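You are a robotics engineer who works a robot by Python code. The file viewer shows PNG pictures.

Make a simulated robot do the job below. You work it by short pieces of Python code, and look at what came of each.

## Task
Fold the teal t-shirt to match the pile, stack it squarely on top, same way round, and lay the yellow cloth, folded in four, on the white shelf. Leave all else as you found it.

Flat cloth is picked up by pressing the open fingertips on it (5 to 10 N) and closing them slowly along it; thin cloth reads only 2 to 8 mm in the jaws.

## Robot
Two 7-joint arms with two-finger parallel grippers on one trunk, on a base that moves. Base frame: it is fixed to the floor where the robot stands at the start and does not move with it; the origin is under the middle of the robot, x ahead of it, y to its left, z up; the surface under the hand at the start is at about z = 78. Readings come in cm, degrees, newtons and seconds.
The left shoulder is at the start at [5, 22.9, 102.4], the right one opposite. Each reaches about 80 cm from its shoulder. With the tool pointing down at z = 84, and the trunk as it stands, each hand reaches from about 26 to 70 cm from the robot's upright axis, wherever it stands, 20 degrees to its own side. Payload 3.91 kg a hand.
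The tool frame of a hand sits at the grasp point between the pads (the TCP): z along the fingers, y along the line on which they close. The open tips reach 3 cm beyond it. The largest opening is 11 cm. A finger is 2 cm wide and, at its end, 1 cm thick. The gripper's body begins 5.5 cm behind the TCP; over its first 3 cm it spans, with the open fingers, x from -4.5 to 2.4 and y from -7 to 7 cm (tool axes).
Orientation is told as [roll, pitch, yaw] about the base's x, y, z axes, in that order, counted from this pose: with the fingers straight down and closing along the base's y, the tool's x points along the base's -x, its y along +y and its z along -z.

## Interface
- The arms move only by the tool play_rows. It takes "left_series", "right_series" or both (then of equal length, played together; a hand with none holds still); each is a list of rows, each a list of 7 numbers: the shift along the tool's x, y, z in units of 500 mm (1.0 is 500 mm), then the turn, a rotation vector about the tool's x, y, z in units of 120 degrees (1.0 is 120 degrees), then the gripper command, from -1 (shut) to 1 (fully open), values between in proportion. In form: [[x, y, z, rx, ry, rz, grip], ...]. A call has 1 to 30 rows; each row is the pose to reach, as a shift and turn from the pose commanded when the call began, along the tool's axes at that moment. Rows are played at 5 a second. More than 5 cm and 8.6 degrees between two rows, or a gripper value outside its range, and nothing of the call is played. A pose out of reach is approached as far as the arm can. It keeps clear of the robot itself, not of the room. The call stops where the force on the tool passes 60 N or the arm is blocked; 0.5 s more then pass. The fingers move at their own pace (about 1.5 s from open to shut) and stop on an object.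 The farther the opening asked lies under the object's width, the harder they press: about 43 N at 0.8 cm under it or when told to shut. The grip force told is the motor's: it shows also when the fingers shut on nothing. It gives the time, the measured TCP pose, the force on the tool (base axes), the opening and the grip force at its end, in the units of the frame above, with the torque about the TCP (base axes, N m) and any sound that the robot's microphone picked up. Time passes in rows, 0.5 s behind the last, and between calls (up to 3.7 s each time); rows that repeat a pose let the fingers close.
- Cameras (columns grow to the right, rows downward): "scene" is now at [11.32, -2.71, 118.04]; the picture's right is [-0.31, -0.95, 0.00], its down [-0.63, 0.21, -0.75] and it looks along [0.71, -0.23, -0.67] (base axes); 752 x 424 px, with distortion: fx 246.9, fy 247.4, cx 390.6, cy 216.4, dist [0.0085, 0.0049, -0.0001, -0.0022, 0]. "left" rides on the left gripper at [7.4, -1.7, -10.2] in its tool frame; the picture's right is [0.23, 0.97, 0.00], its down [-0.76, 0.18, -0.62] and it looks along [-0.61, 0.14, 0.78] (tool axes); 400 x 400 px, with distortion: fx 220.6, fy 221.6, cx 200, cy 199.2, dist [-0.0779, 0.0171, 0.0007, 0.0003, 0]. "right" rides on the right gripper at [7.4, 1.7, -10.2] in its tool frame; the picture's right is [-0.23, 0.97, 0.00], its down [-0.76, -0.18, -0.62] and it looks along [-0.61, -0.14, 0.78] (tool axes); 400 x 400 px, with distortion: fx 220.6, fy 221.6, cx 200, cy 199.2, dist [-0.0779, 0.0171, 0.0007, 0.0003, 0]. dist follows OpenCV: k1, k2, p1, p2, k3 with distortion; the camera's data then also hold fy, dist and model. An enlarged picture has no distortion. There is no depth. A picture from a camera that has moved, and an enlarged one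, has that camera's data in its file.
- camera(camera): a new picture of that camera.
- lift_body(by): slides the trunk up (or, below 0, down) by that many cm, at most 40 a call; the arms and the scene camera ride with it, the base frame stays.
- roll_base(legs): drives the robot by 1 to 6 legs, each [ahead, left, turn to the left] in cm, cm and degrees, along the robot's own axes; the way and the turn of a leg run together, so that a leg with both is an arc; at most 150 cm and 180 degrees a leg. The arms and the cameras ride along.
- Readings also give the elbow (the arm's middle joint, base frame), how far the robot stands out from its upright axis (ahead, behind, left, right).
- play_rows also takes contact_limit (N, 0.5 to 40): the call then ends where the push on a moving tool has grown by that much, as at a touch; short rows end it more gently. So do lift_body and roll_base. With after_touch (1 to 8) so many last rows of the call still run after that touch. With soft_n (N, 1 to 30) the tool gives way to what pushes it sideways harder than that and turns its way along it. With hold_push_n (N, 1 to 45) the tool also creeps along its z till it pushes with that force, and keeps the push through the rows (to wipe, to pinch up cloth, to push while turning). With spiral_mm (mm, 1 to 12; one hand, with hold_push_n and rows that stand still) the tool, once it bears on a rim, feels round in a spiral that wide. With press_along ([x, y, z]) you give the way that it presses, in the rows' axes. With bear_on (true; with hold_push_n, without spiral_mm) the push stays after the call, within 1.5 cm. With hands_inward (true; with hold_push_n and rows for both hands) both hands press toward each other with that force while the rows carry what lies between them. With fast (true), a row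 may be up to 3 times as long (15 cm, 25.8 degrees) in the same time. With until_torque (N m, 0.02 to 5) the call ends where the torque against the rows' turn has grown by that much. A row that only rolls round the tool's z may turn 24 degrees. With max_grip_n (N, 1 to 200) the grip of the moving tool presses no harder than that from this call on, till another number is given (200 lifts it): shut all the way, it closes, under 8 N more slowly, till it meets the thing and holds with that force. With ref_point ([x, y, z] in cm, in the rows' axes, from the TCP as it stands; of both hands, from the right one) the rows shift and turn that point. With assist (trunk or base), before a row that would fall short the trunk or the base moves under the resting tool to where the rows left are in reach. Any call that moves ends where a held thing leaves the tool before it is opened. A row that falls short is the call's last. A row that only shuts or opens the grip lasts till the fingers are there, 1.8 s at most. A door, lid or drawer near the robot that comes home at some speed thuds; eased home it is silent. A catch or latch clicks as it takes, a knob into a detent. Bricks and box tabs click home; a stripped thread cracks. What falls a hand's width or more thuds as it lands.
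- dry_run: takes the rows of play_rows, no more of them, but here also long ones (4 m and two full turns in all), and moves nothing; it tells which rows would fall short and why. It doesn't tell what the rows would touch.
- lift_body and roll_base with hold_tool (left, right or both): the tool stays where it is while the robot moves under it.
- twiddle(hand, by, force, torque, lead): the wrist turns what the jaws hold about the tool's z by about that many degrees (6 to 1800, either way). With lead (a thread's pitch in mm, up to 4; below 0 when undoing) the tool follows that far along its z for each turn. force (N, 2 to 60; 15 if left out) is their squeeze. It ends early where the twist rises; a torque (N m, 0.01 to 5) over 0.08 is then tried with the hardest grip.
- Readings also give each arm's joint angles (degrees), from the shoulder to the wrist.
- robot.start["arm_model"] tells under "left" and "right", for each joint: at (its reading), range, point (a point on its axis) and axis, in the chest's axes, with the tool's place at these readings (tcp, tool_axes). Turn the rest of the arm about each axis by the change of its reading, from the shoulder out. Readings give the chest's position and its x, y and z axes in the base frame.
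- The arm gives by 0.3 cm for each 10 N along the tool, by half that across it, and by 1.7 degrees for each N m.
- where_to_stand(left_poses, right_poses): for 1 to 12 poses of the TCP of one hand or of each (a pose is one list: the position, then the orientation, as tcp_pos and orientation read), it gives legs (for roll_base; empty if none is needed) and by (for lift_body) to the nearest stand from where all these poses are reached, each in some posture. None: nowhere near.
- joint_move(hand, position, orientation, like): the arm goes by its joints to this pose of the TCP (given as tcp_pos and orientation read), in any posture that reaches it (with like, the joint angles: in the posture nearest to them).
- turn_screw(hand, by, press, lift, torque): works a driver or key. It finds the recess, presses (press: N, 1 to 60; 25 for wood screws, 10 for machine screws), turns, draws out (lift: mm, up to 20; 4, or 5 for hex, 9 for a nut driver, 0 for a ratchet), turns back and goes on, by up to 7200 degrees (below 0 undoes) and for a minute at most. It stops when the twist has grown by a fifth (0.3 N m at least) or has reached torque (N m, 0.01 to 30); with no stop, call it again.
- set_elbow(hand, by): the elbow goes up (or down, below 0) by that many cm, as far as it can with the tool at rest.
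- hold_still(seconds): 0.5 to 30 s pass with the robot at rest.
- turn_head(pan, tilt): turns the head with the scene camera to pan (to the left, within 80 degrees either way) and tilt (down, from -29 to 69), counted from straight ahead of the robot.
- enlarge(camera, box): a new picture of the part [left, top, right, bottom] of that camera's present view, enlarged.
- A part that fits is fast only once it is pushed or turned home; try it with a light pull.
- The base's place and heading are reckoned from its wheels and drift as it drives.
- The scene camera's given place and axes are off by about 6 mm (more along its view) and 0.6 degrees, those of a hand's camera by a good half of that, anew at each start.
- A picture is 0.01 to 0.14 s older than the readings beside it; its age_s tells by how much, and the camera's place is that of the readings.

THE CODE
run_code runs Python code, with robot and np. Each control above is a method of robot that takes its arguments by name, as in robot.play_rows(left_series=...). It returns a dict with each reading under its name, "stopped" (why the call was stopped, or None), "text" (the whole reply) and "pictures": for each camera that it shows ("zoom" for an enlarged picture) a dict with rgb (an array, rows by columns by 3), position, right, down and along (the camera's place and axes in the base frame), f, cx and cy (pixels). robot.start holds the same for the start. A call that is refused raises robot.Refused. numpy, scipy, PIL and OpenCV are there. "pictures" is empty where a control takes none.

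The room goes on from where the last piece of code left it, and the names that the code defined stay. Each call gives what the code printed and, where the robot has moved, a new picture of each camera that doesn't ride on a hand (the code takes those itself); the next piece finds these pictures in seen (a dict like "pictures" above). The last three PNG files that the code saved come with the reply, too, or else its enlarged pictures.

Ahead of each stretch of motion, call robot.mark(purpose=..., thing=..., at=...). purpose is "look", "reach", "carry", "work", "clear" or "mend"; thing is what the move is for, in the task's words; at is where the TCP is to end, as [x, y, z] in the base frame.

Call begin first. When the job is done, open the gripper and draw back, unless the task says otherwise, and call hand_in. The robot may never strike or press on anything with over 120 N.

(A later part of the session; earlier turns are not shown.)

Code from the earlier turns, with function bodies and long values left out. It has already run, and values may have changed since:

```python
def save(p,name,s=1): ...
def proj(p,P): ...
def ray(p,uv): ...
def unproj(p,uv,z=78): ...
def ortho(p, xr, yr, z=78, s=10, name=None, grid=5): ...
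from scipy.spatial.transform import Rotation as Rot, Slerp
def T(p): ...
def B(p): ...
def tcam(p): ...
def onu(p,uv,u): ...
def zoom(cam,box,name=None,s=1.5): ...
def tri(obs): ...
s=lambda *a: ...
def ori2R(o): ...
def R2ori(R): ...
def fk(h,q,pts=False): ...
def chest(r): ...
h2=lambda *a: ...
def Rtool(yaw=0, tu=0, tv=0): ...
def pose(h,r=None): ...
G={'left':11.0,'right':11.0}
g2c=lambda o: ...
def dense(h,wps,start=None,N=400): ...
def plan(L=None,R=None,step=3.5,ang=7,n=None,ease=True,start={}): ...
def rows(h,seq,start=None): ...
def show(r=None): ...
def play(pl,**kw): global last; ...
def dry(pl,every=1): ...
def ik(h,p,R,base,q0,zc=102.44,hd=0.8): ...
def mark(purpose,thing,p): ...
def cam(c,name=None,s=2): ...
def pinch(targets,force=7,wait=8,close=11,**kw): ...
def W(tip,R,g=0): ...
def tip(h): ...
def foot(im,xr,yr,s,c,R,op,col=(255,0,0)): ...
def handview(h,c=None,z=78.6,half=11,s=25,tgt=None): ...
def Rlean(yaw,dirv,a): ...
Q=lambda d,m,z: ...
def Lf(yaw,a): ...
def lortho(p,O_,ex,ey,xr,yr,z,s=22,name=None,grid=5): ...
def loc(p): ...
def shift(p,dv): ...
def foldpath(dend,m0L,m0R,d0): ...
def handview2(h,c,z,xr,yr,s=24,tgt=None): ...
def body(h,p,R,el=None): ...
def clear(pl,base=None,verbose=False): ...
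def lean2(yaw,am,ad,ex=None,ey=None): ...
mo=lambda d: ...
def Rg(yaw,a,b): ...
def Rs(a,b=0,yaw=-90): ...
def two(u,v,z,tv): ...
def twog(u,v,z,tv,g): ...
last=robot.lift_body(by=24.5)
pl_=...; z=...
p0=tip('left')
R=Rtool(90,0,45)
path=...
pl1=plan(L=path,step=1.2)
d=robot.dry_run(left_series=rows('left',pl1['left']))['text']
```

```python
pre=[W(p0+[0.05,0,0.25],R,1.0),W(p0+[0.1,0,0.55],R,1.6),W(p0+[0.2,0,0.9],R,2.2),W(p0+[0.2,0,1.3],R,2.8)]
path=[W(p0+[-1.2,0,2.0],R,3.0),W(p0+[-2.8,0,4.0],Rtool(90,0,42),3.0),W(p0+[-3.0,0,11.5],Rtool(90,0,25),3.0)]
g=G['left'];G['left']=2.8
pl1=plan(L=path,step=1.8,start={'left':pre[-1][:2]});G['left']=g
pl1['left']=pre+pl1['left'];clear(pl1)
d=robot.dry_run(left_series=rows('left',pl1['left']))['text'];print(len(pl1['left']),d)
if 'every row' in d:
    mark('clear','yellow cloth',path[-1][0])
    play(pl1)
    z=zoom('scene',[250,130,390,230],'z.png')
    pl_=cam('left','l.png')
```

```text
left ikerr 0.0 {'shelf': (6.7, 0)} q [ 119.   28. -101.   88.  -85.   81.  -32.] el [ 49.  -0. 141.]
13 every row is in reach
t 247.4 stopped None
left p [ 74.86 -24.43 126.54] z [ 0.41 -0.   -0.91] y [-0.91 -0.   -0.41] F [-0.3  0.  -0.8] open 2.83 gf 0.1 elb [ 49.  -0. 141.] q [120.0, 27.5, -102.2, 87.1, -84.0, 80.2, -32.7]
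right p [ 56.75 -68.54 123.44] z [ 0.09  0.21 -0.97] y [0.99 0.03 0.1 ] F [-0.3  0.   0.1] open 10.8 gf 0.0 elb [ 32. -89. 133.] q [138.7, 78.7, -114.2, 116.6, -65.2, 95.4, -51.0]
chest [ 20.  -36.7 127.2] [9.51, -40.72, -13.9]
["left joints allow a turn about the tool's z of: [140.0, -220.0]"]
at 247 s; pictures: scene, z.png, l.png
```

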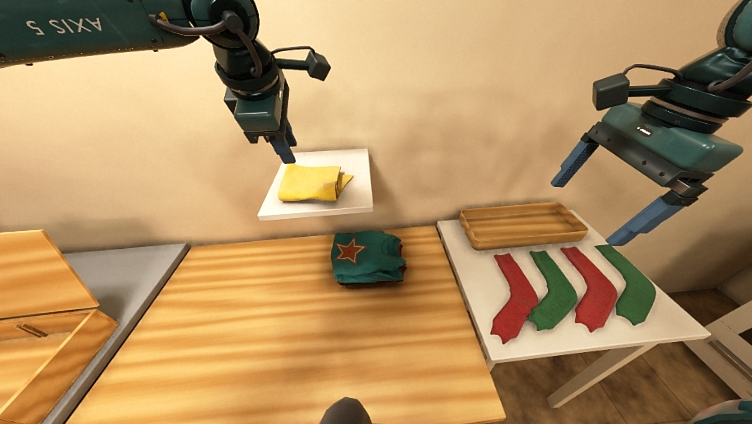

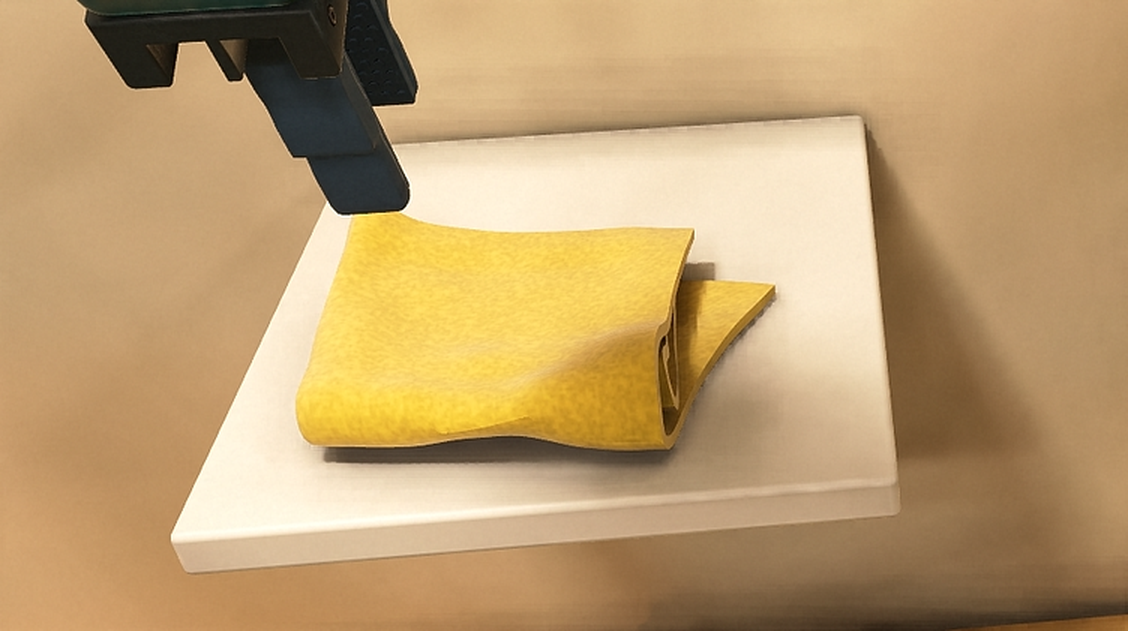

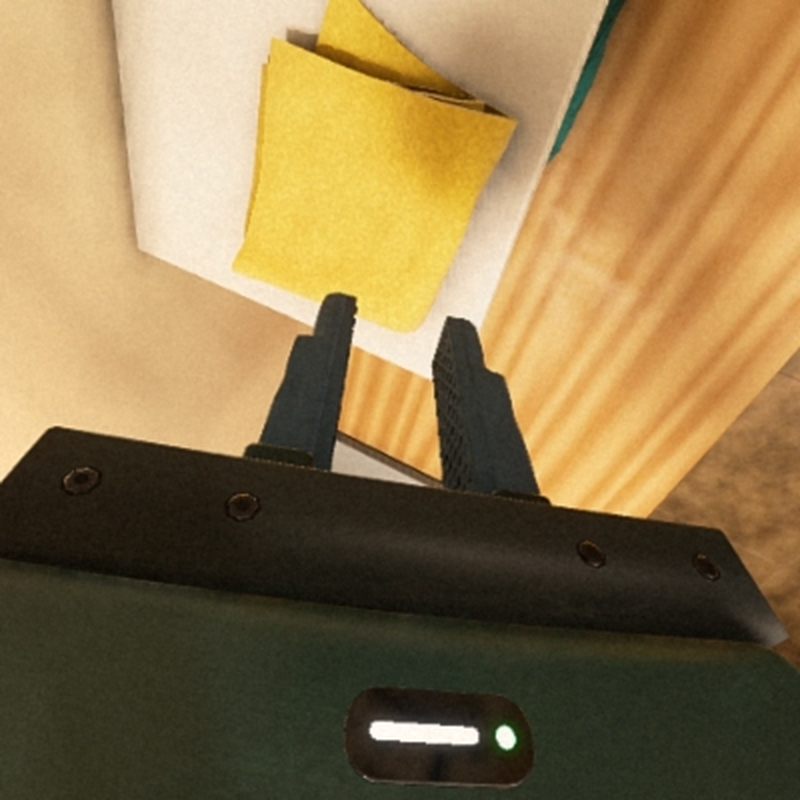

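```python
z=zoom('scene',[270,150,365,215],'z.png')
zl=zoom('left',[100,0,280,180],'l2.png',s=1.6)
o=ortho(pl_,(70,105),(-42,-10),z=111.5,s=24,name='o.png')
print(np.array(zl['rgb']).shape,np.array(z['rgb']).shape)
```

```text
(400, 400, 3) (421, 752, 3)
at 247 s; pictures: z.png, l2.png, o.png
```

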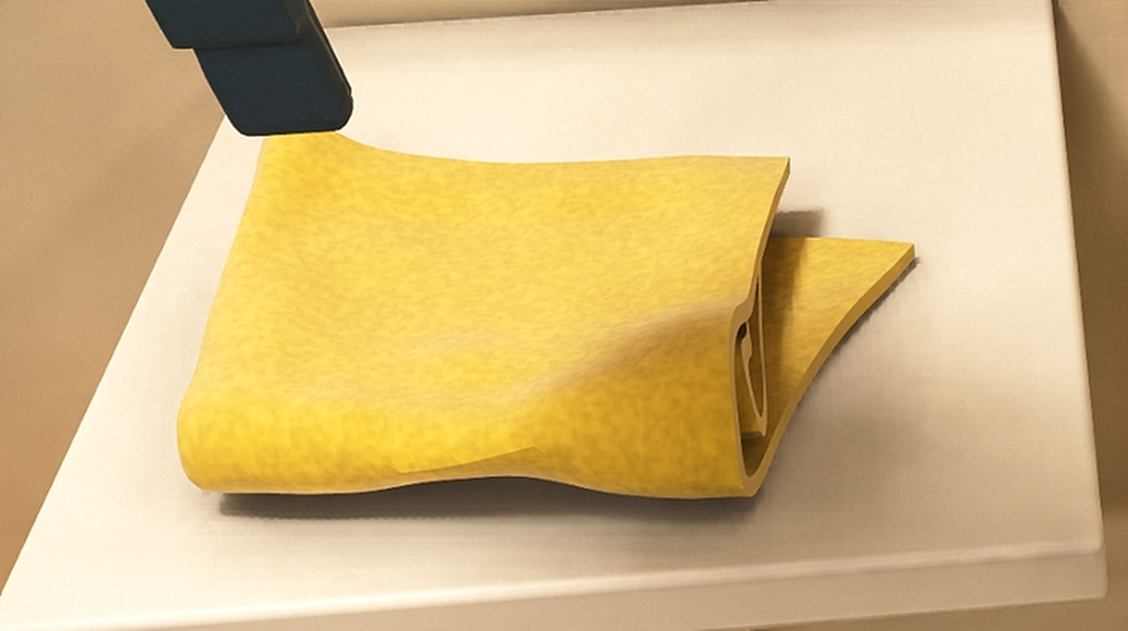

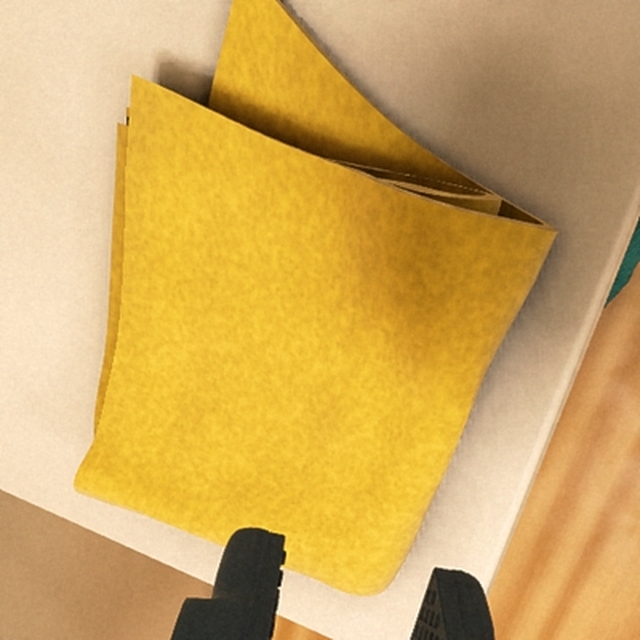

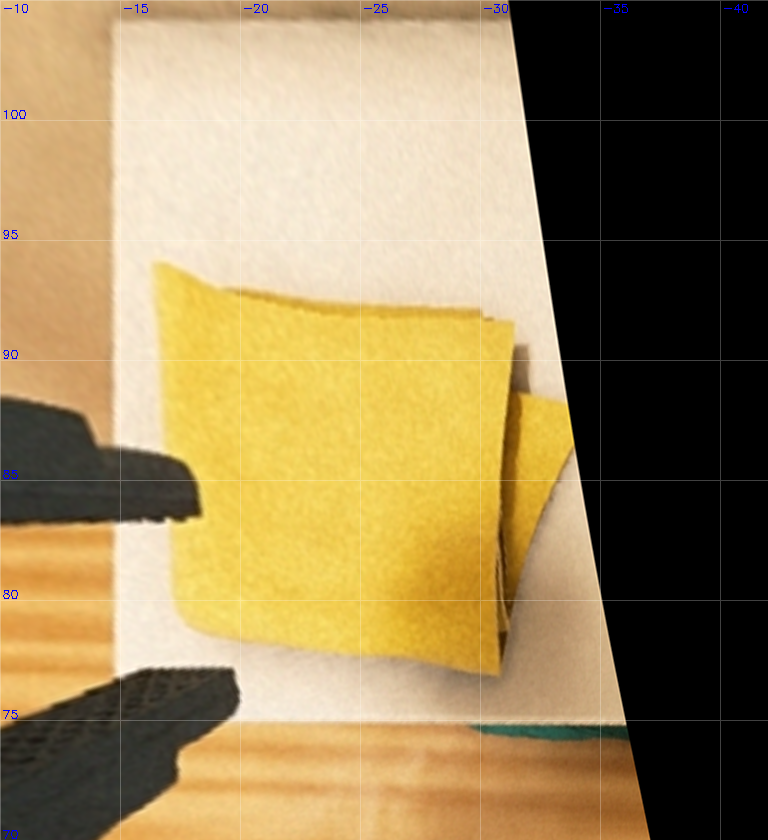

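```python
q=lambda u,v:(u/1.6,v/1.6)
print('top far R',tri([(z,s(790,158)),(zl,q(133,75))]))
print('fold R',tri([(z,s(748,492)),(zl,q(556,232))]),tri([(z,s(738,430)),(zl,q(556,232))]))
print('hump',tri([(z,s(735,312)),(zl,q(395,187))]),tri([(z,s(735,312)),(zl,q(440,202))]),tri([(z,s(735,312)),(zl,q(360,172))]))
print('far L',tri([(z,s(272,112)),(zl,q(75,487))]),tri([(z,s(280,100)),(zl,q(75,487))]))
print('bottom corner',unproj(z,[s(914,245)],110.5))
print('fold L',tri([(z,s(180,440)),(zl,q(375,592))]))
print('shelf FL',tri([(zoom('scene',[250,130,390,230]),s(172,537)),(pl_,h2(457,385))]))
z3=zoom('scene',[325,160,365,205],'z.png')
z4=zoom('left',[105,90,175,160],'l2.png')
z5=zoom('left',[180,20,270,90],'l3.png')
```

```text
top far R (array([ 92.17, -31.34, 110.64]), [0.05, 0.05])
fold R (array([ 77.06, -30.79, 110.35]), [0.08, 0.08]) (array([ 76.7 , -30.87, 112.32]), [0.07, 0.07])
hump (array([ 81.62, -30.65, 112.33]), [0.04, 0.04]) (array([ 79.83, -30.79, 113.42]), [0.08, 0.08]) (array([ 83.18, -30.56, 111.39]), [0.18, 0.18])
far L (array([ 92.82, -17.53, 112.65]), [0.31, 0.31]) (array([ 92.25, -17.97, 113.29]), [0.35, 0.35])
bottom corner [[ 87.34941419 -34.65953453 110.5       ]]
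fold L (array([ 79.06, -17.97, 111.54]), [0.25, 0.25])
shelf FL (array([ 75.19, -14.17, 109.44]), [0.22, 0.22])
at 247 s; pictures: z.png, l2.png, l3.png
```

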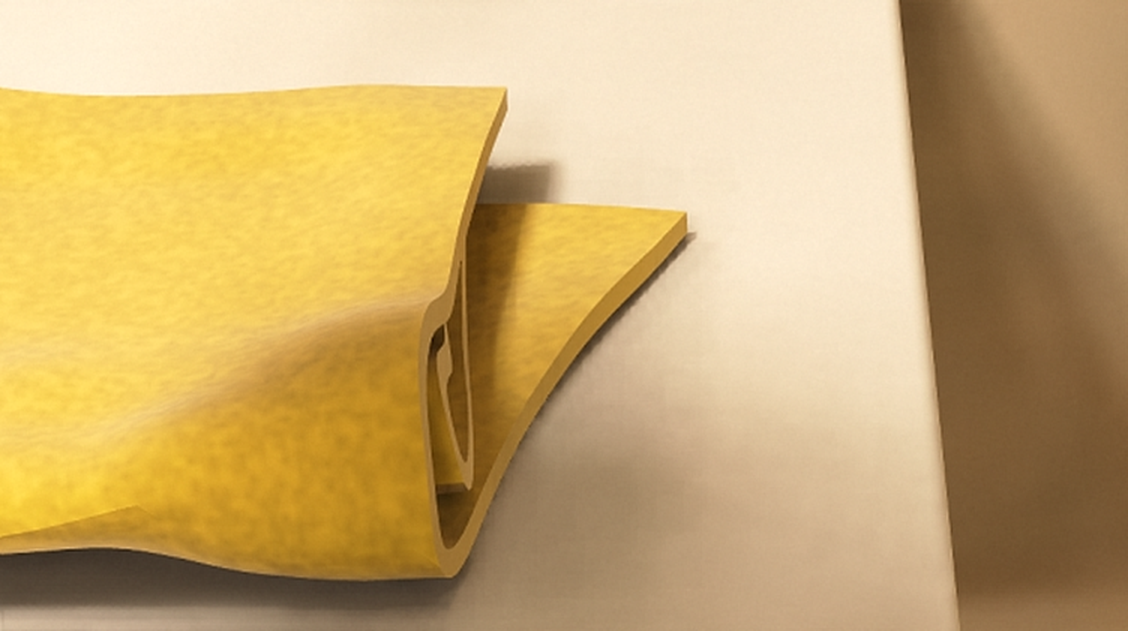

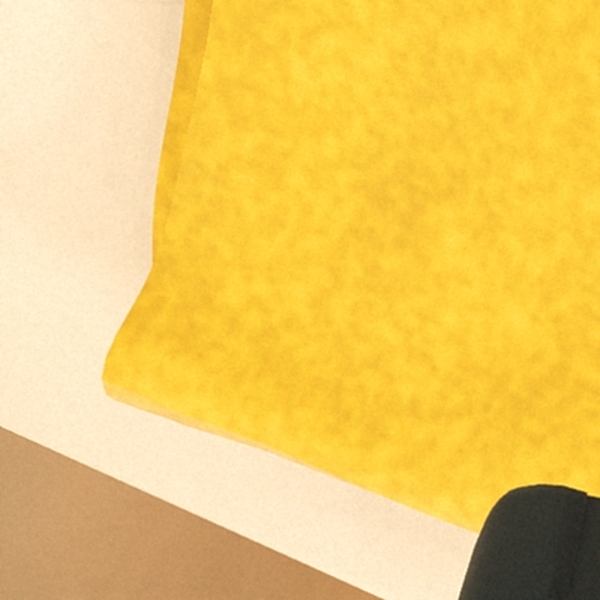

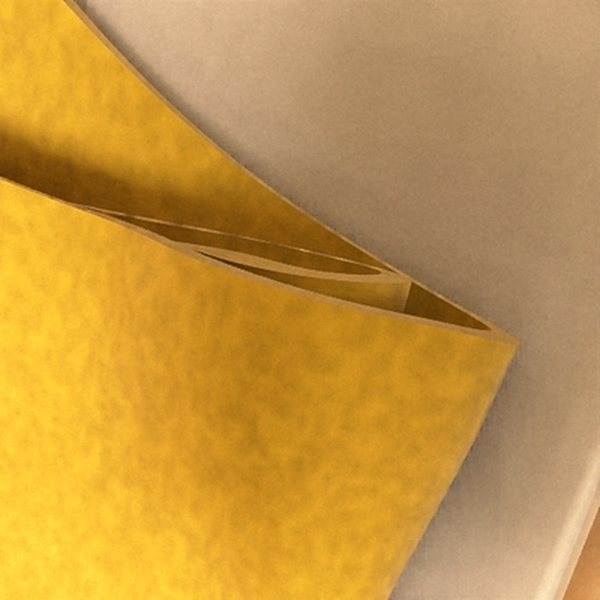

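```python
print('cam',pl_['position'])
for zz in (110.2,110.8,111.6):
    print(zz,'top corner',unproj(zl,[q(133,75)],zz).round(1),'inner',unproj(zl,[q(128,105),q(118,124),q(97,425)],zz).round(1).tolist(),'L1 far edge',unproj(zl,[q(209,104),q(232,0)],zz).round(1).tolist(),'fold',unproj(zl,[q(556,232),q(385,590)],zz).round(1).tolist())
for tv in (22,26,30,34):
    pl1=plan(L=[W((86,-27,120),Rtool(90,0,tv),0),W((91.8,-28.6,115),Rtool(90,0,tv),0),W((91.8,-28.6,112),Rtool(90,0,tv),0),W((91.3,-32,112),Rtool(90,0,tv),0)]);clear(pl1)
    print(tv,robot.dry_run(left_series=rows('left',pl1['left']))['text'])
```

```text
cam [ 72.24449907 -31.77273131 136.58      ]
110.2 top corner [[ 92.5 -31.4 110.2]] inner [[92.7, -30.5, 110.2], [93.1, -29.9, 110.2], [93.8, -19.1, 110.2]] L1 far edge [[89.5, -31.2, 110.2], [89.0, -33.9, 110.2]] fold [[77.1, -30.7, 110.2], [79.1, -17.2, 110.2]]
110.8 top corner [[ 92.1 -31.4 110.8]] inner [[92.2, -30.6, 110.8], [92.6, -30.0, 110.8], [93.3, -19.3, 110.8]] L1 far edge [[89.1, -31.2, 110.8], [88.6, -33.8, 110.8]] fold [[77.0, -30.7, 110.8], [78.9, -17.5, 110.8]]
111.6 top corner [[ 91.5 -31.4 111.6]] inner [[91.6, -30.6, 111.6], [92.0, -30.0, 111.6], [92.7, -19.7, 111.6]] L1 far edge [[88.6, -31.3, 111.6], [88.1, -33.8, 111.6]] fold [[76.8, -30.8, 111.6], [78.7, -18.0, 111.6]]
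left ikerr 0.37 {'shelf': (6.3, 9), 'wall': (6.9, 7)} q [  96.  -15. -102.    8.  -84.   73.  -68.] el [ 54. -23. 130.]
22 left hand would fall short: row 7, 10 (row 7: the arm is stretched; short by 0.7 cm and 0.0 degrees; no clear posture reaches the last pose from here; it does with the base 10.0 cm ahead and 0.0 to the left; it does with the tool turned by [-8.0, -29.0, 0.0] degrees about the base axes; with assist the robot looks for a place from which the rows are in reach)
left ikerr 0.0 {'shelf': (5.6, 9), 'wall': (7.6, 6)} q [  98.   -6. -104.   27.  -87.   68.  -56.] el [ 55. -18. 131.]
26 every row is in reach
left ikerr 0.0 {'shelf': (4.9, 9), 'br2a': (7.4, 8)} q [  99.   -1. -106.   39.  -91.   64.  -48.] el [ 55. -16. 132.]
30 every row is in reach
left ikerr 0.0 {'shelf': (4.1, 7), 'br2a': (6.9, 8)} q [ 100.    2. -107.   47.  -96.   61.  -42.] el [ 55. -14. 132.]
34 every row is in reach
at 247 s; pictures: scene
```

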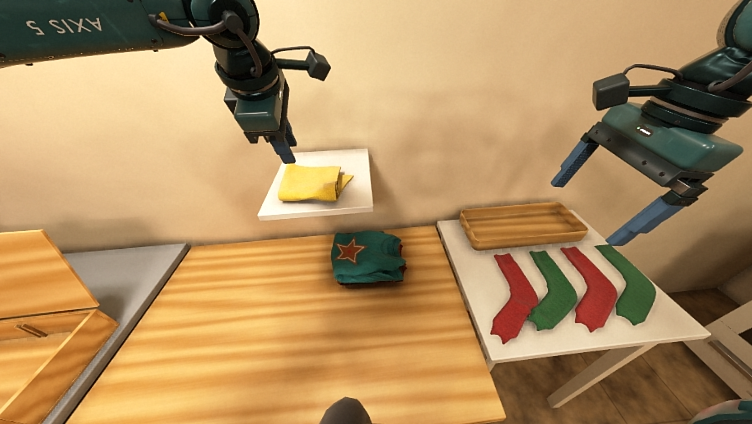

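```python
R=Rtool(90,0,28)
path=[W((86.5,-27,120.5),Rtool(90,0,27),0.5),W((91.3,-28.3,116),R,0),W((91.7,-28.4,114.0),R,0)]
pl1=plan(L=path,step=2.6);clear(pl1)
mark('reach','yellow cloth',W((91.7,-28.4,112),R)[0])
play(pl1)
pl2=cam('left','l.png')
z=zoom('scene',[270,140,375,215],'z.png')
o=ortho(pl2,(80,100),(-40,-18),z=111.3,s=32,name='o.png',grid=2)
print(tip('left'))
```

```text
left ikerr 0.0 {'shelf': (7.2, 9)} q [ 101.    2. -105.   37.  -88.   67.  -54.] el [ 55. -14. 133.]
t 249.7 stopped None
left p [ 90.24 -28.35 116.52] z [ 0.47  0.   -0.88] y [-0.88  0.   -0.47] F [-0.2  0.1 -0.4] open 0.0 gf 29.8 elb [ 55. -14. 132.] q [100.6, 2.0, -103.6, 37.1, -89.0, 67.4, -54.4]
right p [ 56.75 -68.55 123.43] z [ 0.09  0.21 -0.97] y [0.99 0.03 0.1 ] F [-0.1  0.1  0.1] open 10.8 gf 0.1 elb [ 32. -89. 133.] q [138.7, 78.7, -114.2, 116.6, -65.2, 95.4, -51.0]
chest [ 20.  -36.7 127.2] [9.51, -40.72, -13.9]
["left joints allow a turn about the tool's z of: [110.0, -220.0]"]
[ 91.64372289 -28.34839029 113.86870715]
at 250 s; pictures: scene, l.png, z.png, o.png
```

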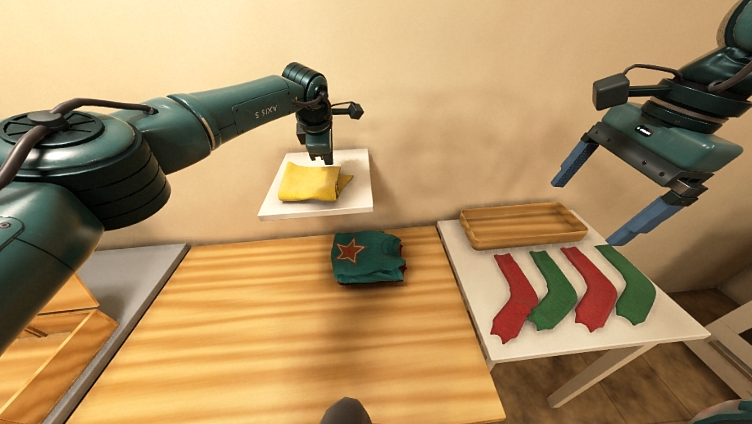

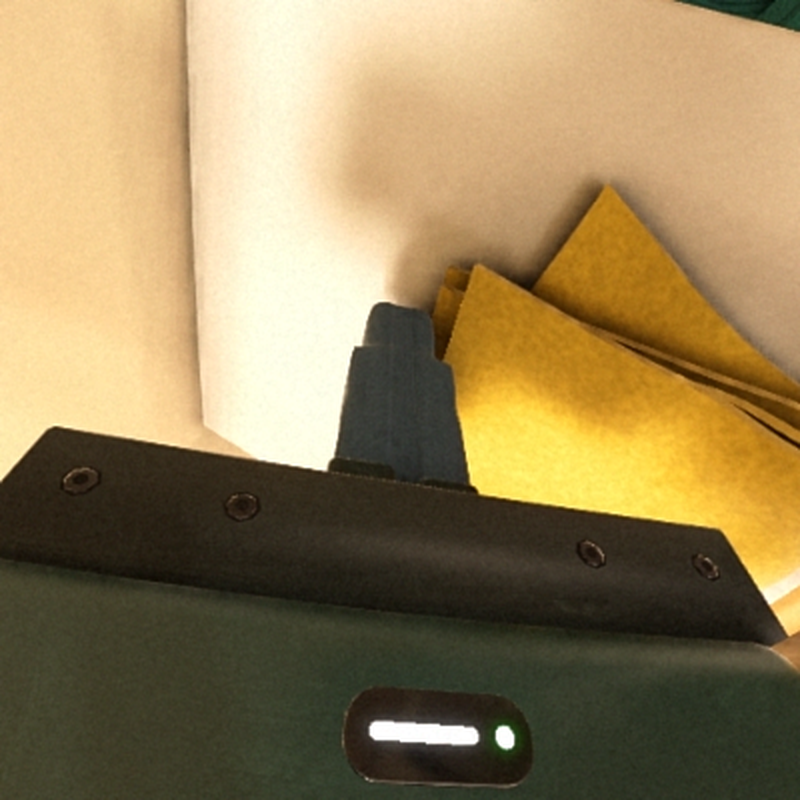

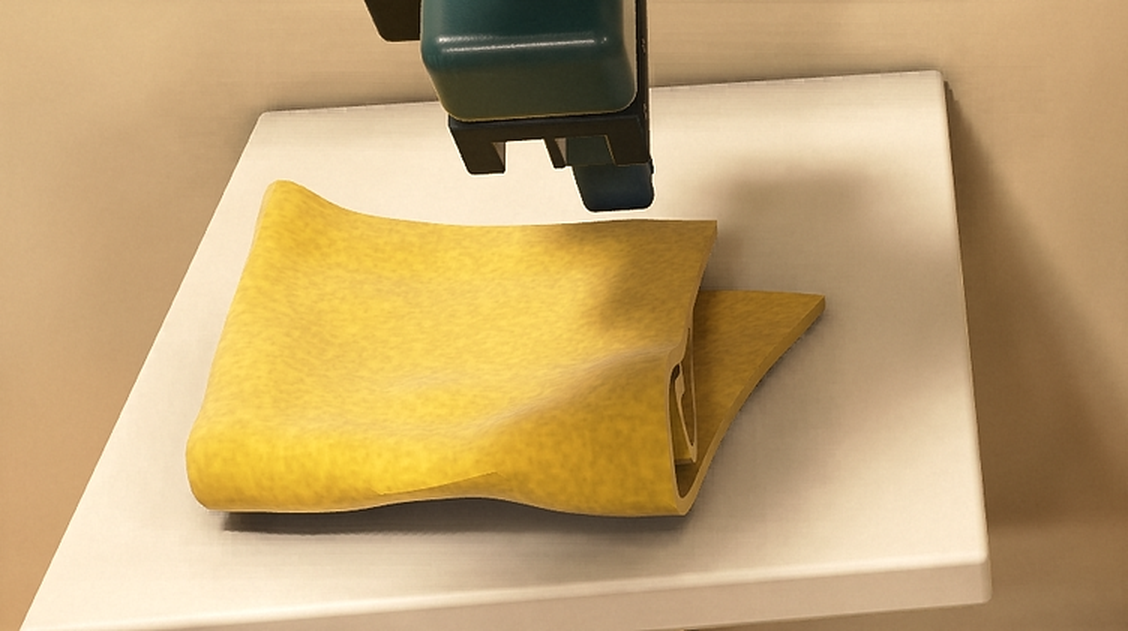

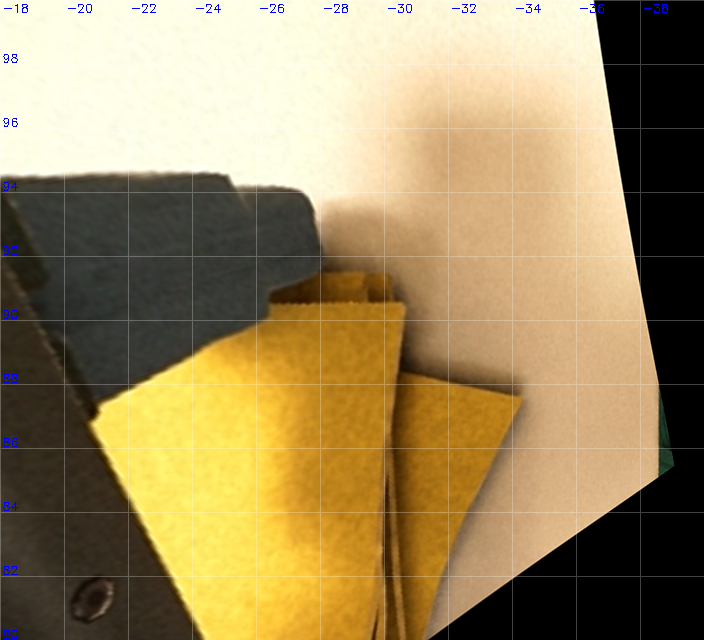

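```python
print('top',tri([(zl,q(133,75)),(pl2,h2(478,264))]))
print('L1 cross',tri([(zl,q(128,105)),(pl2,h2(449,267))]),tri([(zl,q(118,124)),(pl2,h2(443,285))]))
for zz in(110.6,111.2,112): print(zz,unproj(pl2,[h2(478,264),h2(449,267),h2(608,184),h2(533,287)],zz).round(1).tolist())
```

```text
top (array([ 89.87, -31.43, 113.66]), [0.01, 0.01])
L1 cross (array([ 91.01, -30.6 , 112.44]), [0.07, 0.07]) (array([ 90.9 , -30.12, 113.  ]), [0.02, 0.02])
110.6 [[90.6, -30.4, 110.6], [91.6, -29.8, 110.6], [87.6, -34.2, 110.6], [88.4, -30.4, 110.6]]
111.2 [[90.4, -30.6, 111.2], [91.4, -30.1, 111.2], [87.5, -34.3, 111.2], [88.3, -30.6, 111.2]]
112 [[90.3, -30.9, 112.0], [91.2, -30.4, 112.0], [87.5, -34.4, 112.0], [88.3, -30.9, 112.0]]
at 250 s; pictures: none, as the robot has not moved
```

```python
R=Rtool(90,0,28)
seq=[W(p,R,0) for p in [(91.4,-28.4,114.5),(90.8,-28.4,114.6),(90.65,-28.4,114.0),(90.6,-28.4,113.3),(90.6,-28.4,112.8),(90.6,-28.4,112.4),(90.6,-28.4,112.1),(90.6,-28.4,111.8),(90.6,-28.4,111.55),(90.6,-28.4,111.3),(90.6,-28.4,111.05),(90.6,-28.4,110.8)]]
play({'left':seq},contact_limit=2.5)
print(tip('left'))
pl2=cam('left','l.png')
z=zoom('scene',[270,140,375,215],'z.png')
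```

```text
t 251.9 stopped stopped in row 7 (left hand): the force on the tool changed by as much as was asked; the commanded pose now lies on the row's line, as far along as the tool got
left p [ 89.16 -28.46 115.61] z [ 0.47  0.   -0.88] y [-0.88 -0.   -0.47] F [0.3 0.4 1.5] open 0.0 gf 29.2 elb [ 55. -12. 133.] q [100.9, 5.0, -104.5, 44.3, -90.4, 66.4, -49.7]
right p [ 56.69 -68.54 123.46] z [ 0.09  0.21 -0.97] y [0.99 0.03 0.1 ] F [-0.1  0.2  0.2] open 10.8 gf 0.1 elb [ 32. -89. 133.] q [138.7, 78.7, -114.2, 116.6, -65.2, 95.4, -51.0]
chest [ 20.  -36.7 127.2] [9.51, -40.72, -13.9]
["left joints allow a turn about the tool's z of: [120.0, -220.0]", "stopped in row 7 (left hand): the force on the tool changed by as much as was asked; the commanded pose now lies on the row's line, as far along as the tool got"]
[ 90.56877455 -28.4617415  112.96115722]
at 252 s; pictures: scene, l.png, z.png
```

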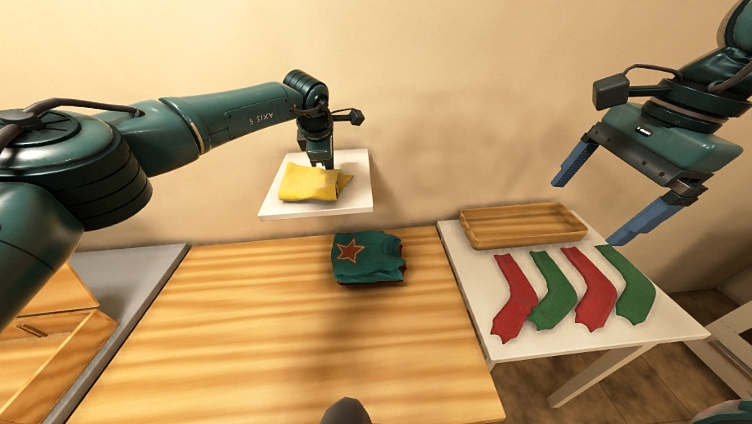

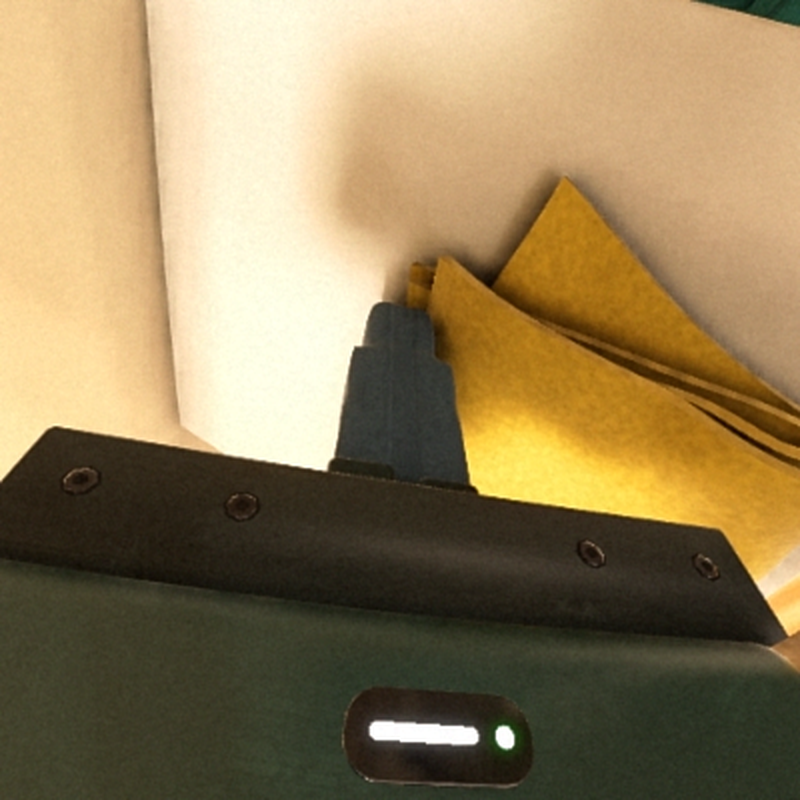

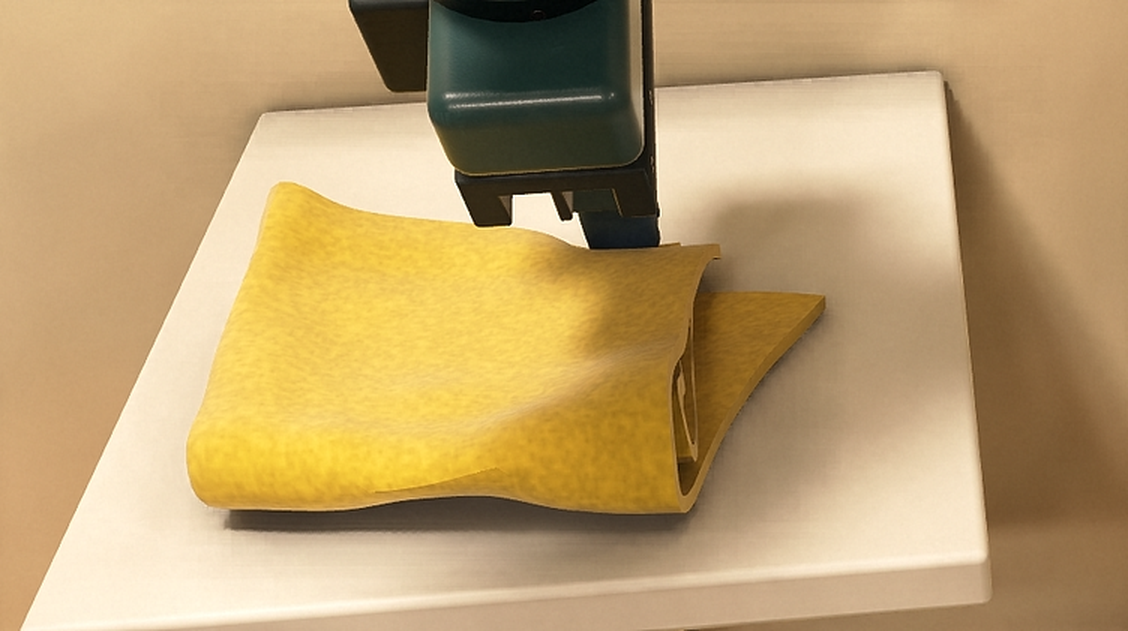

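```python
p0,R=pose('left')
seq=[(p0+np.array([-0.2,-3.2,0])*t,R,0) for t in (0,0.06,0.18,0.32,0.46,0.6,0.74,0.87,0.96,1)]
mark('work','yellow cloth',seq[-1][0])
dn=(R.T@np.array([0,0,-1.])).tolist()
play({'left':seq},hold_push_n=4,press_along=dn)
print(tip('left'))
pl2=cam('left','l.png')
z=zoom('scene',[270,140,375,215],'z.png')
```

```text
t 254.4 stopped None
left p [ 89.05 -31.59 115.25] z [ 0.47  0.   -0.88] y [-0.88  0.   -0.47] F [-0.3  1.3  3.1] open 0.0 gf 29.9 elb [ 55. -15. 132.] q [100.0, -0.4, -104.4, 39.5, -90.6, 66.9, -49.1]
right p [ 56.68 -68.52 123.47] z [ 0.09  0.21 -0.97] y [0.99 0.03 0.1 ] F [-0.1  0.1  0. ] open 10.8 gf 0.0 elb [ 32. -89. 133.] q [138.7, 78.7, -114.2, 116.6, -65.2, 95.4, -51.0]
chest [ 19.9 -36.7 127.2] [9.51, -40.72, -13.9]
["left joints allow a turn about the tool's z of: [120.0, -220.0]"]
[ 90.46071657 -31.58192393 112.60117336]
at 254 s; pictures: scene, l.png, z.png
```

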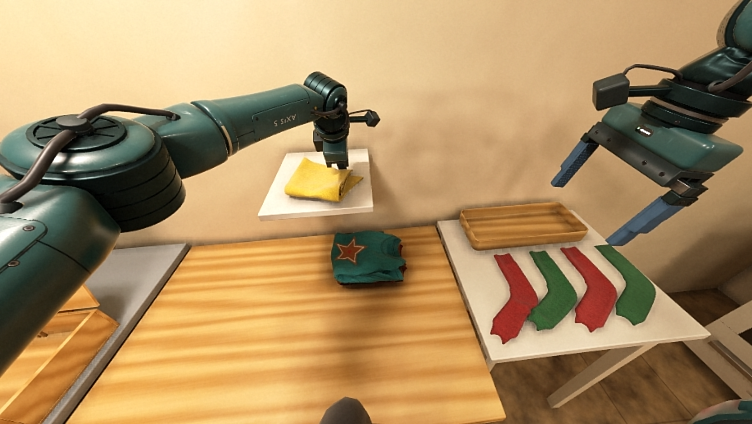

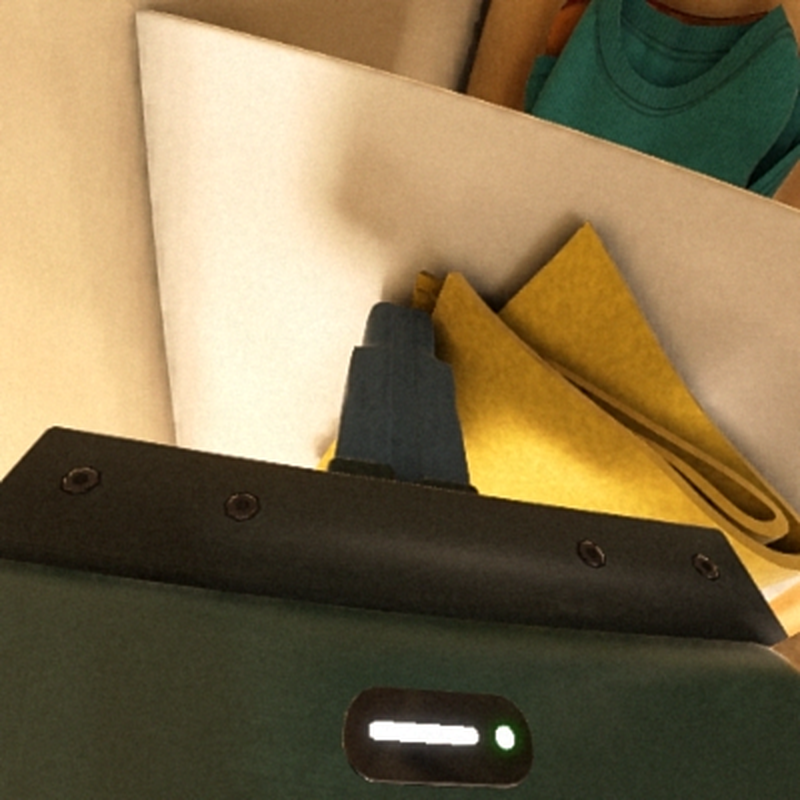

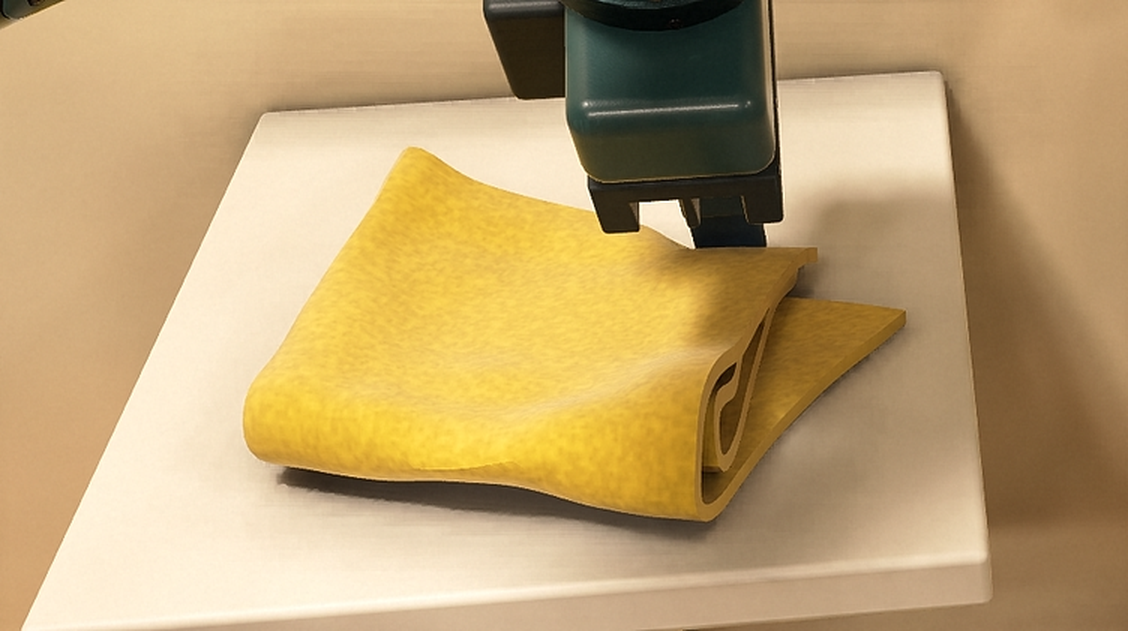

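```python
c1=unproj(pl2,[h2(587,222)],111.5)[0];ct=unproj(pl2,[h2(455,272)],112.6)[0];ci=unproj(pl2,[h2(422,271)],112.2)[0]
print(c1.round(1),ct.round(1),ci.round(1),np.linalg.norm((c1-ct)[:2]).round(1),np.linalg.norm((c1-ci)[:2]).round(1))
print('shelf right edge',unproj(pl2,[h2(138,12),h2(790,207)],111.2).round(1))
print('scene: shelf',unproj(z,[s(25,625),s(988,558),s(942,72),s(262,113)],111.2).round(1))
print('scene: c1',unproj(z,[s(905,309)],111.5).round(1),'foldR',unproj(z,[s(712,520)],112).round(1),'foldL',unproj(z,[s(262,458)],112.4).round(1),'farL',unproj(z,[s(412,148)],114.5).round(1))
# offset of the scene camera, from the fingertip edge
print(proj(z,[tip('left')+1.0*pose('left')[1][:,1]])*1.5)
```

```text
[ 86.4 -36.6 111.5] [ 89.3 -34.2 112.6] [ 90.4 -33.7 112.2] 3.7 5.0
shelf right edge [[104.5 -38.4 111.2]
 [ 82.2 -38.6 111.2]]
scene: shelf [[ 73.  -15.6 111.2]
 [ 73.  -38.7 111.2]
 [101.1 -38.8 111.2]
 [100.5 -15.7 111.2]]
scene: c1 [[ 84.7 -37.1 111.5]] foldR [[ 74.3 -32.  112. ]] foldL [[ 77.7 -20.5 112.4]] farL [[ 90.5 -22.9 114.5]]
[[717.90484682 218.61033103]]
at 254 s; pictures: none, as the robot has not moved
```

```python
Rz=lambda a:Rot.from_euler('z',a,degrees=True).as_matrix()
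Rg=Rz(-12)@Rtool(90,0,45)
p0=tip('left')
path=[W(p0+[-0.2,0,2.5],Rtool(90,0,28),0),W((87.5,-29.8,120),Rz(-3)@Rtool(90,0,32),3),W((81,-26.5,122.5),Rz(-9)@Rtool(90,0,40),8),W((76.6,-24.6,120.5),Rg,10.5)]
pl1=plan(L=path,step=2.8);clear(pl1)
for p,R,g in pl1['left']: print((p+3*R[:,2]+(g/2+1)*R[:,1]).round(1),round(g,1))
d=robot.dry_run(left_series=rows('left',pl1['left']))['text'];print(len(pl1['left']),d)
if 'every row' in d:
    mark('mend','yellow cloth',W((76.8,-24.6,109.5),Rg)[0])
    play(pl1)
    pl2=cam('left','l.png')
    z=zoom('scene',[260,140,385,225],'z.png')
    o=ortho(pl2,(70,100),(-42,-12),z=112.6,s=25,name='o.png',grid=2)
```

```text
left ikerr 0.0 {'shelf': (7.0, 0)} q [ 116.   39. -105.  109. -110.   61.  -25.] el [ 47.   5. 138.]
[ 89.5 -31.6 113.4] 0.0
[ 89.  -31.5 115.5] 0.5
[ 87.4 -30.7 117.4] 1.7
[ 85.5 -29.8 118.6] 2.9
[ 83.5 -28.8 119.2] 4.2
[ 81.3 -27.8 119.5] 5.6
[ 79.  -26.7 119.5] 6.9
[ 76.8 -25.7 119.2] 8.2
[ 74.6 -24.7 118.1] 9.3
[ 73.  -24.  116.8] 10.1
[ 72.3 -23.7 116.1] 10.5
11 every row is in reach
t 257.1 stopped None
left p [ 74.46 -24.18 122.28] z [ 0.7  -0.15 -0.7 ] y [-0.69  0.15 -0.71] F [-0.1  0.1 -0.3] open 10.5 gf 0.0 elb [ 47.   5. 138.] q [116.9, 39.2, -106.8, 109.3, -110.9, 59.9, -24.0]
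right p [ 56.74 -68.54 123.47] z [ 0.09  0.21 -0.97] y [0.99 0.03 0.1 ] F [-0.2  0.1  0. ] open 10.8 gf 0.1 elb [ 32. -89. 132.] q [138.7, 78.6, -114.1, 116.5, -65.1, 95.5, -51.0]
chest [ 20.  -36.7 127.1] [9.51, -40.72, -13.9]
["left joints allow a turn about the tool's z of: [150.0, -240.0]"]
at 257 s; pictures: scene, l.png, z.png, o.png
```

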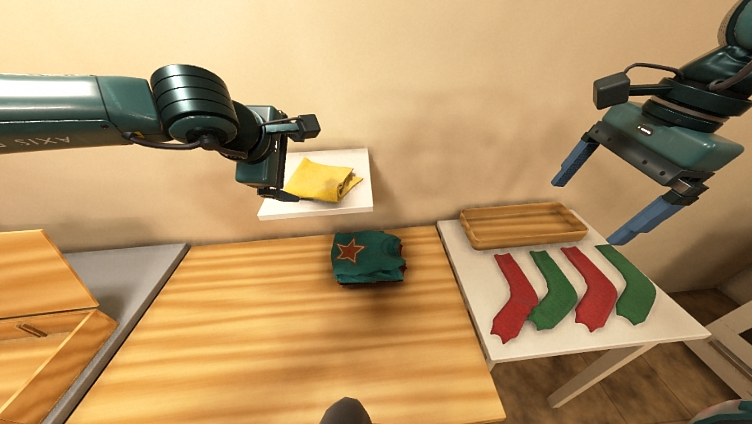

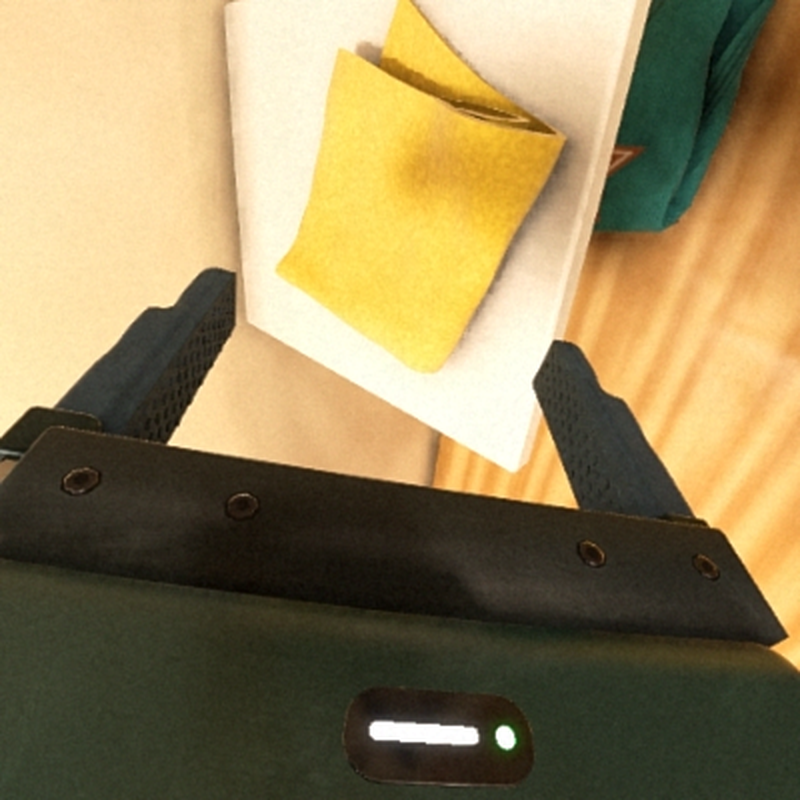

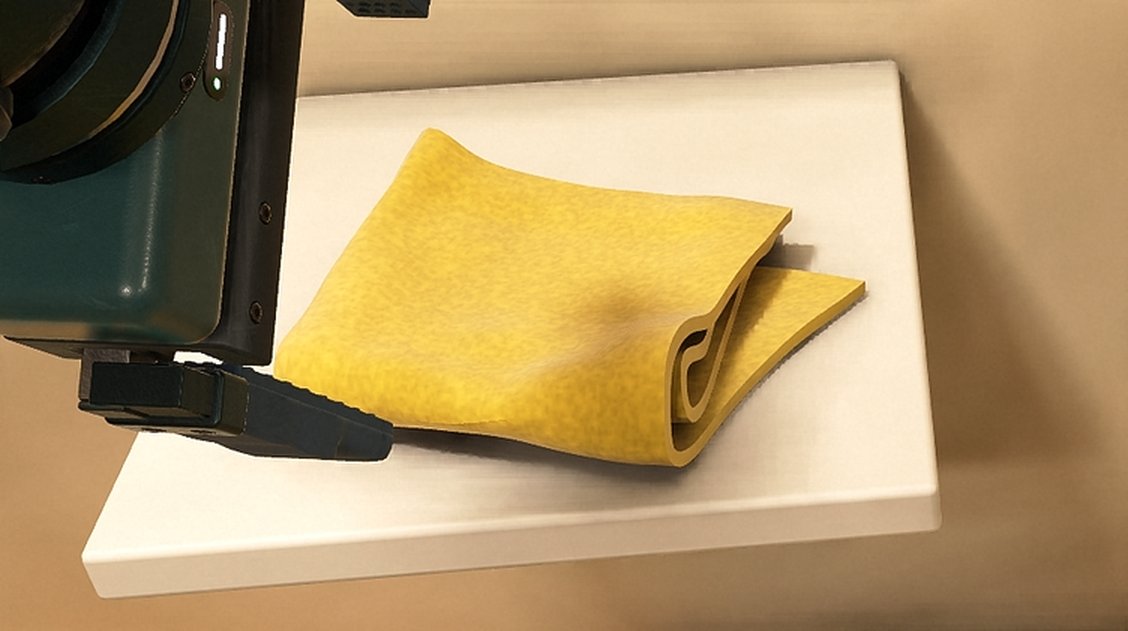

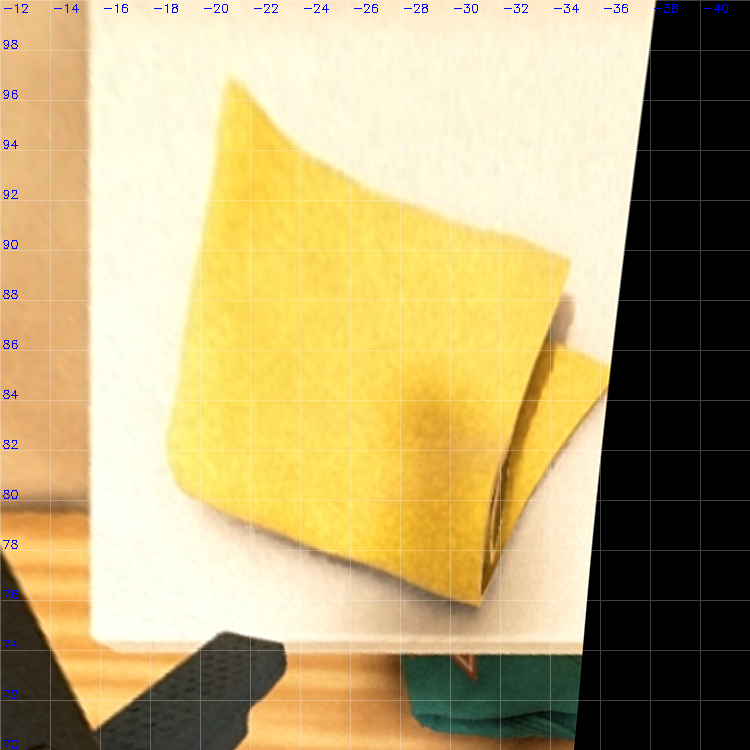

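```python
def WC(c,yaw,w,tv=45):
    R=Rz(yaw)@Rtool(90,0,tv)
    return W(np.array(c,float)+w/2*R[:,1],R,w)
def contact():
    p,R=pose('left');return tip('left')-last['left_opening']/2*R[:,1]
print(contact())
pl1=plan(L=[WC((80.3,-25.6,119.5),-16,10.8),WC((80.5,-25.7,114.8),-18,10.8)],step=2.4)
d=robot.dry_run(left_series=rows('left',pl1['left']+[WC((80.5,-25.7,112.3),-18,10.8),WC((78,-26.7,112.3),-10,10.8),WC((75.7,-27.7,112.3),-3,10.8)]))['text'];print(d)
if 'every row' in d:
    play(pl1)
    seq=[WC((80.5,-25.7,zz),-18,10.8) for zz in (114.3,113.9,113.6,113.3,113.05,112.8,112.55,112.3,112.05,111.8)]
    play({'left':seq},contact_limit=2.5)
    print(contact())
    pl2=cam('left','l.png')
```

```text
[ 80.15777639 -25.38754312 123.90151066]
every row is in reach
t 258.7 stopped None
left p [ 74.83 -23.87 113.18] z [ 0.67 -0.22 -0.71] y [-0.67  0.22 -0.71] F [ 0.  -0.1 -0.3] open 10.8 gf 0.0 elb [ 48.   6. 134.] q [106.6, 41.0, -111.3, 110.3, -123.5, 50.3, -23.2]
right p [ 56.73 -68.54 123.45] z [ 0.09  0.21 -0.97] y [0.99 0.03 0.1 ] F [-0.4  0.1  0. ] open 10.8 gf 0.1 elb [ 32. -89. 133.] q [138.7, 78.7, -114.2, 116.6, -65.2, 95.3, -51.0]
chest [ 20.  -36.7 127.2] [9.51, -40.72, -13.9]
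["left joints allow a turn about the tool's z of: [170.0, -250.0]"]
t 261.0 stopped stopped in row 9 (left hand): the force on the tool changed by as much as was asked; the commanded pose now lies on the row's line, as far along as the tool got
left p [ 74.87 -23.82 110.96] z [ 0.67 -0.22 -0.7 ] y [-0.67  0.22 -0.71] F [-0.2  0.   1.6] open 10.81 gf 1.3 elb [ 48.   6. 132.] q [103.4, 41.2, -111.7, 110.1, -127.8, 48.9, -21.6]
right p [ 56.7  -68.55 123.46] z [ 0.09  0.21 -0.97] y [0.99 0.03 0.1 ] F [-0.5  0.1  0.1] open 10.8 gf 0.0 elb [ 32. -89. 133.] q [138.7, 78.7, -114.2, 116.6, -65.2, 95.3, -51.0]
chest [ 20.  -36.7 127.2] [9.51, -40.72, -13.9]
["left joints allow a turn about the tool's z of: [180.0, -250.0]", "stopped in row 9 (left hand): the force on the tool changed by as much as was asked; the commanded pose now lies on the row's line, as far along as the tool got"]
[ 80.50649537 -25.67979085 112.68132458]
at 261 s; pictures: scene, l.png
```

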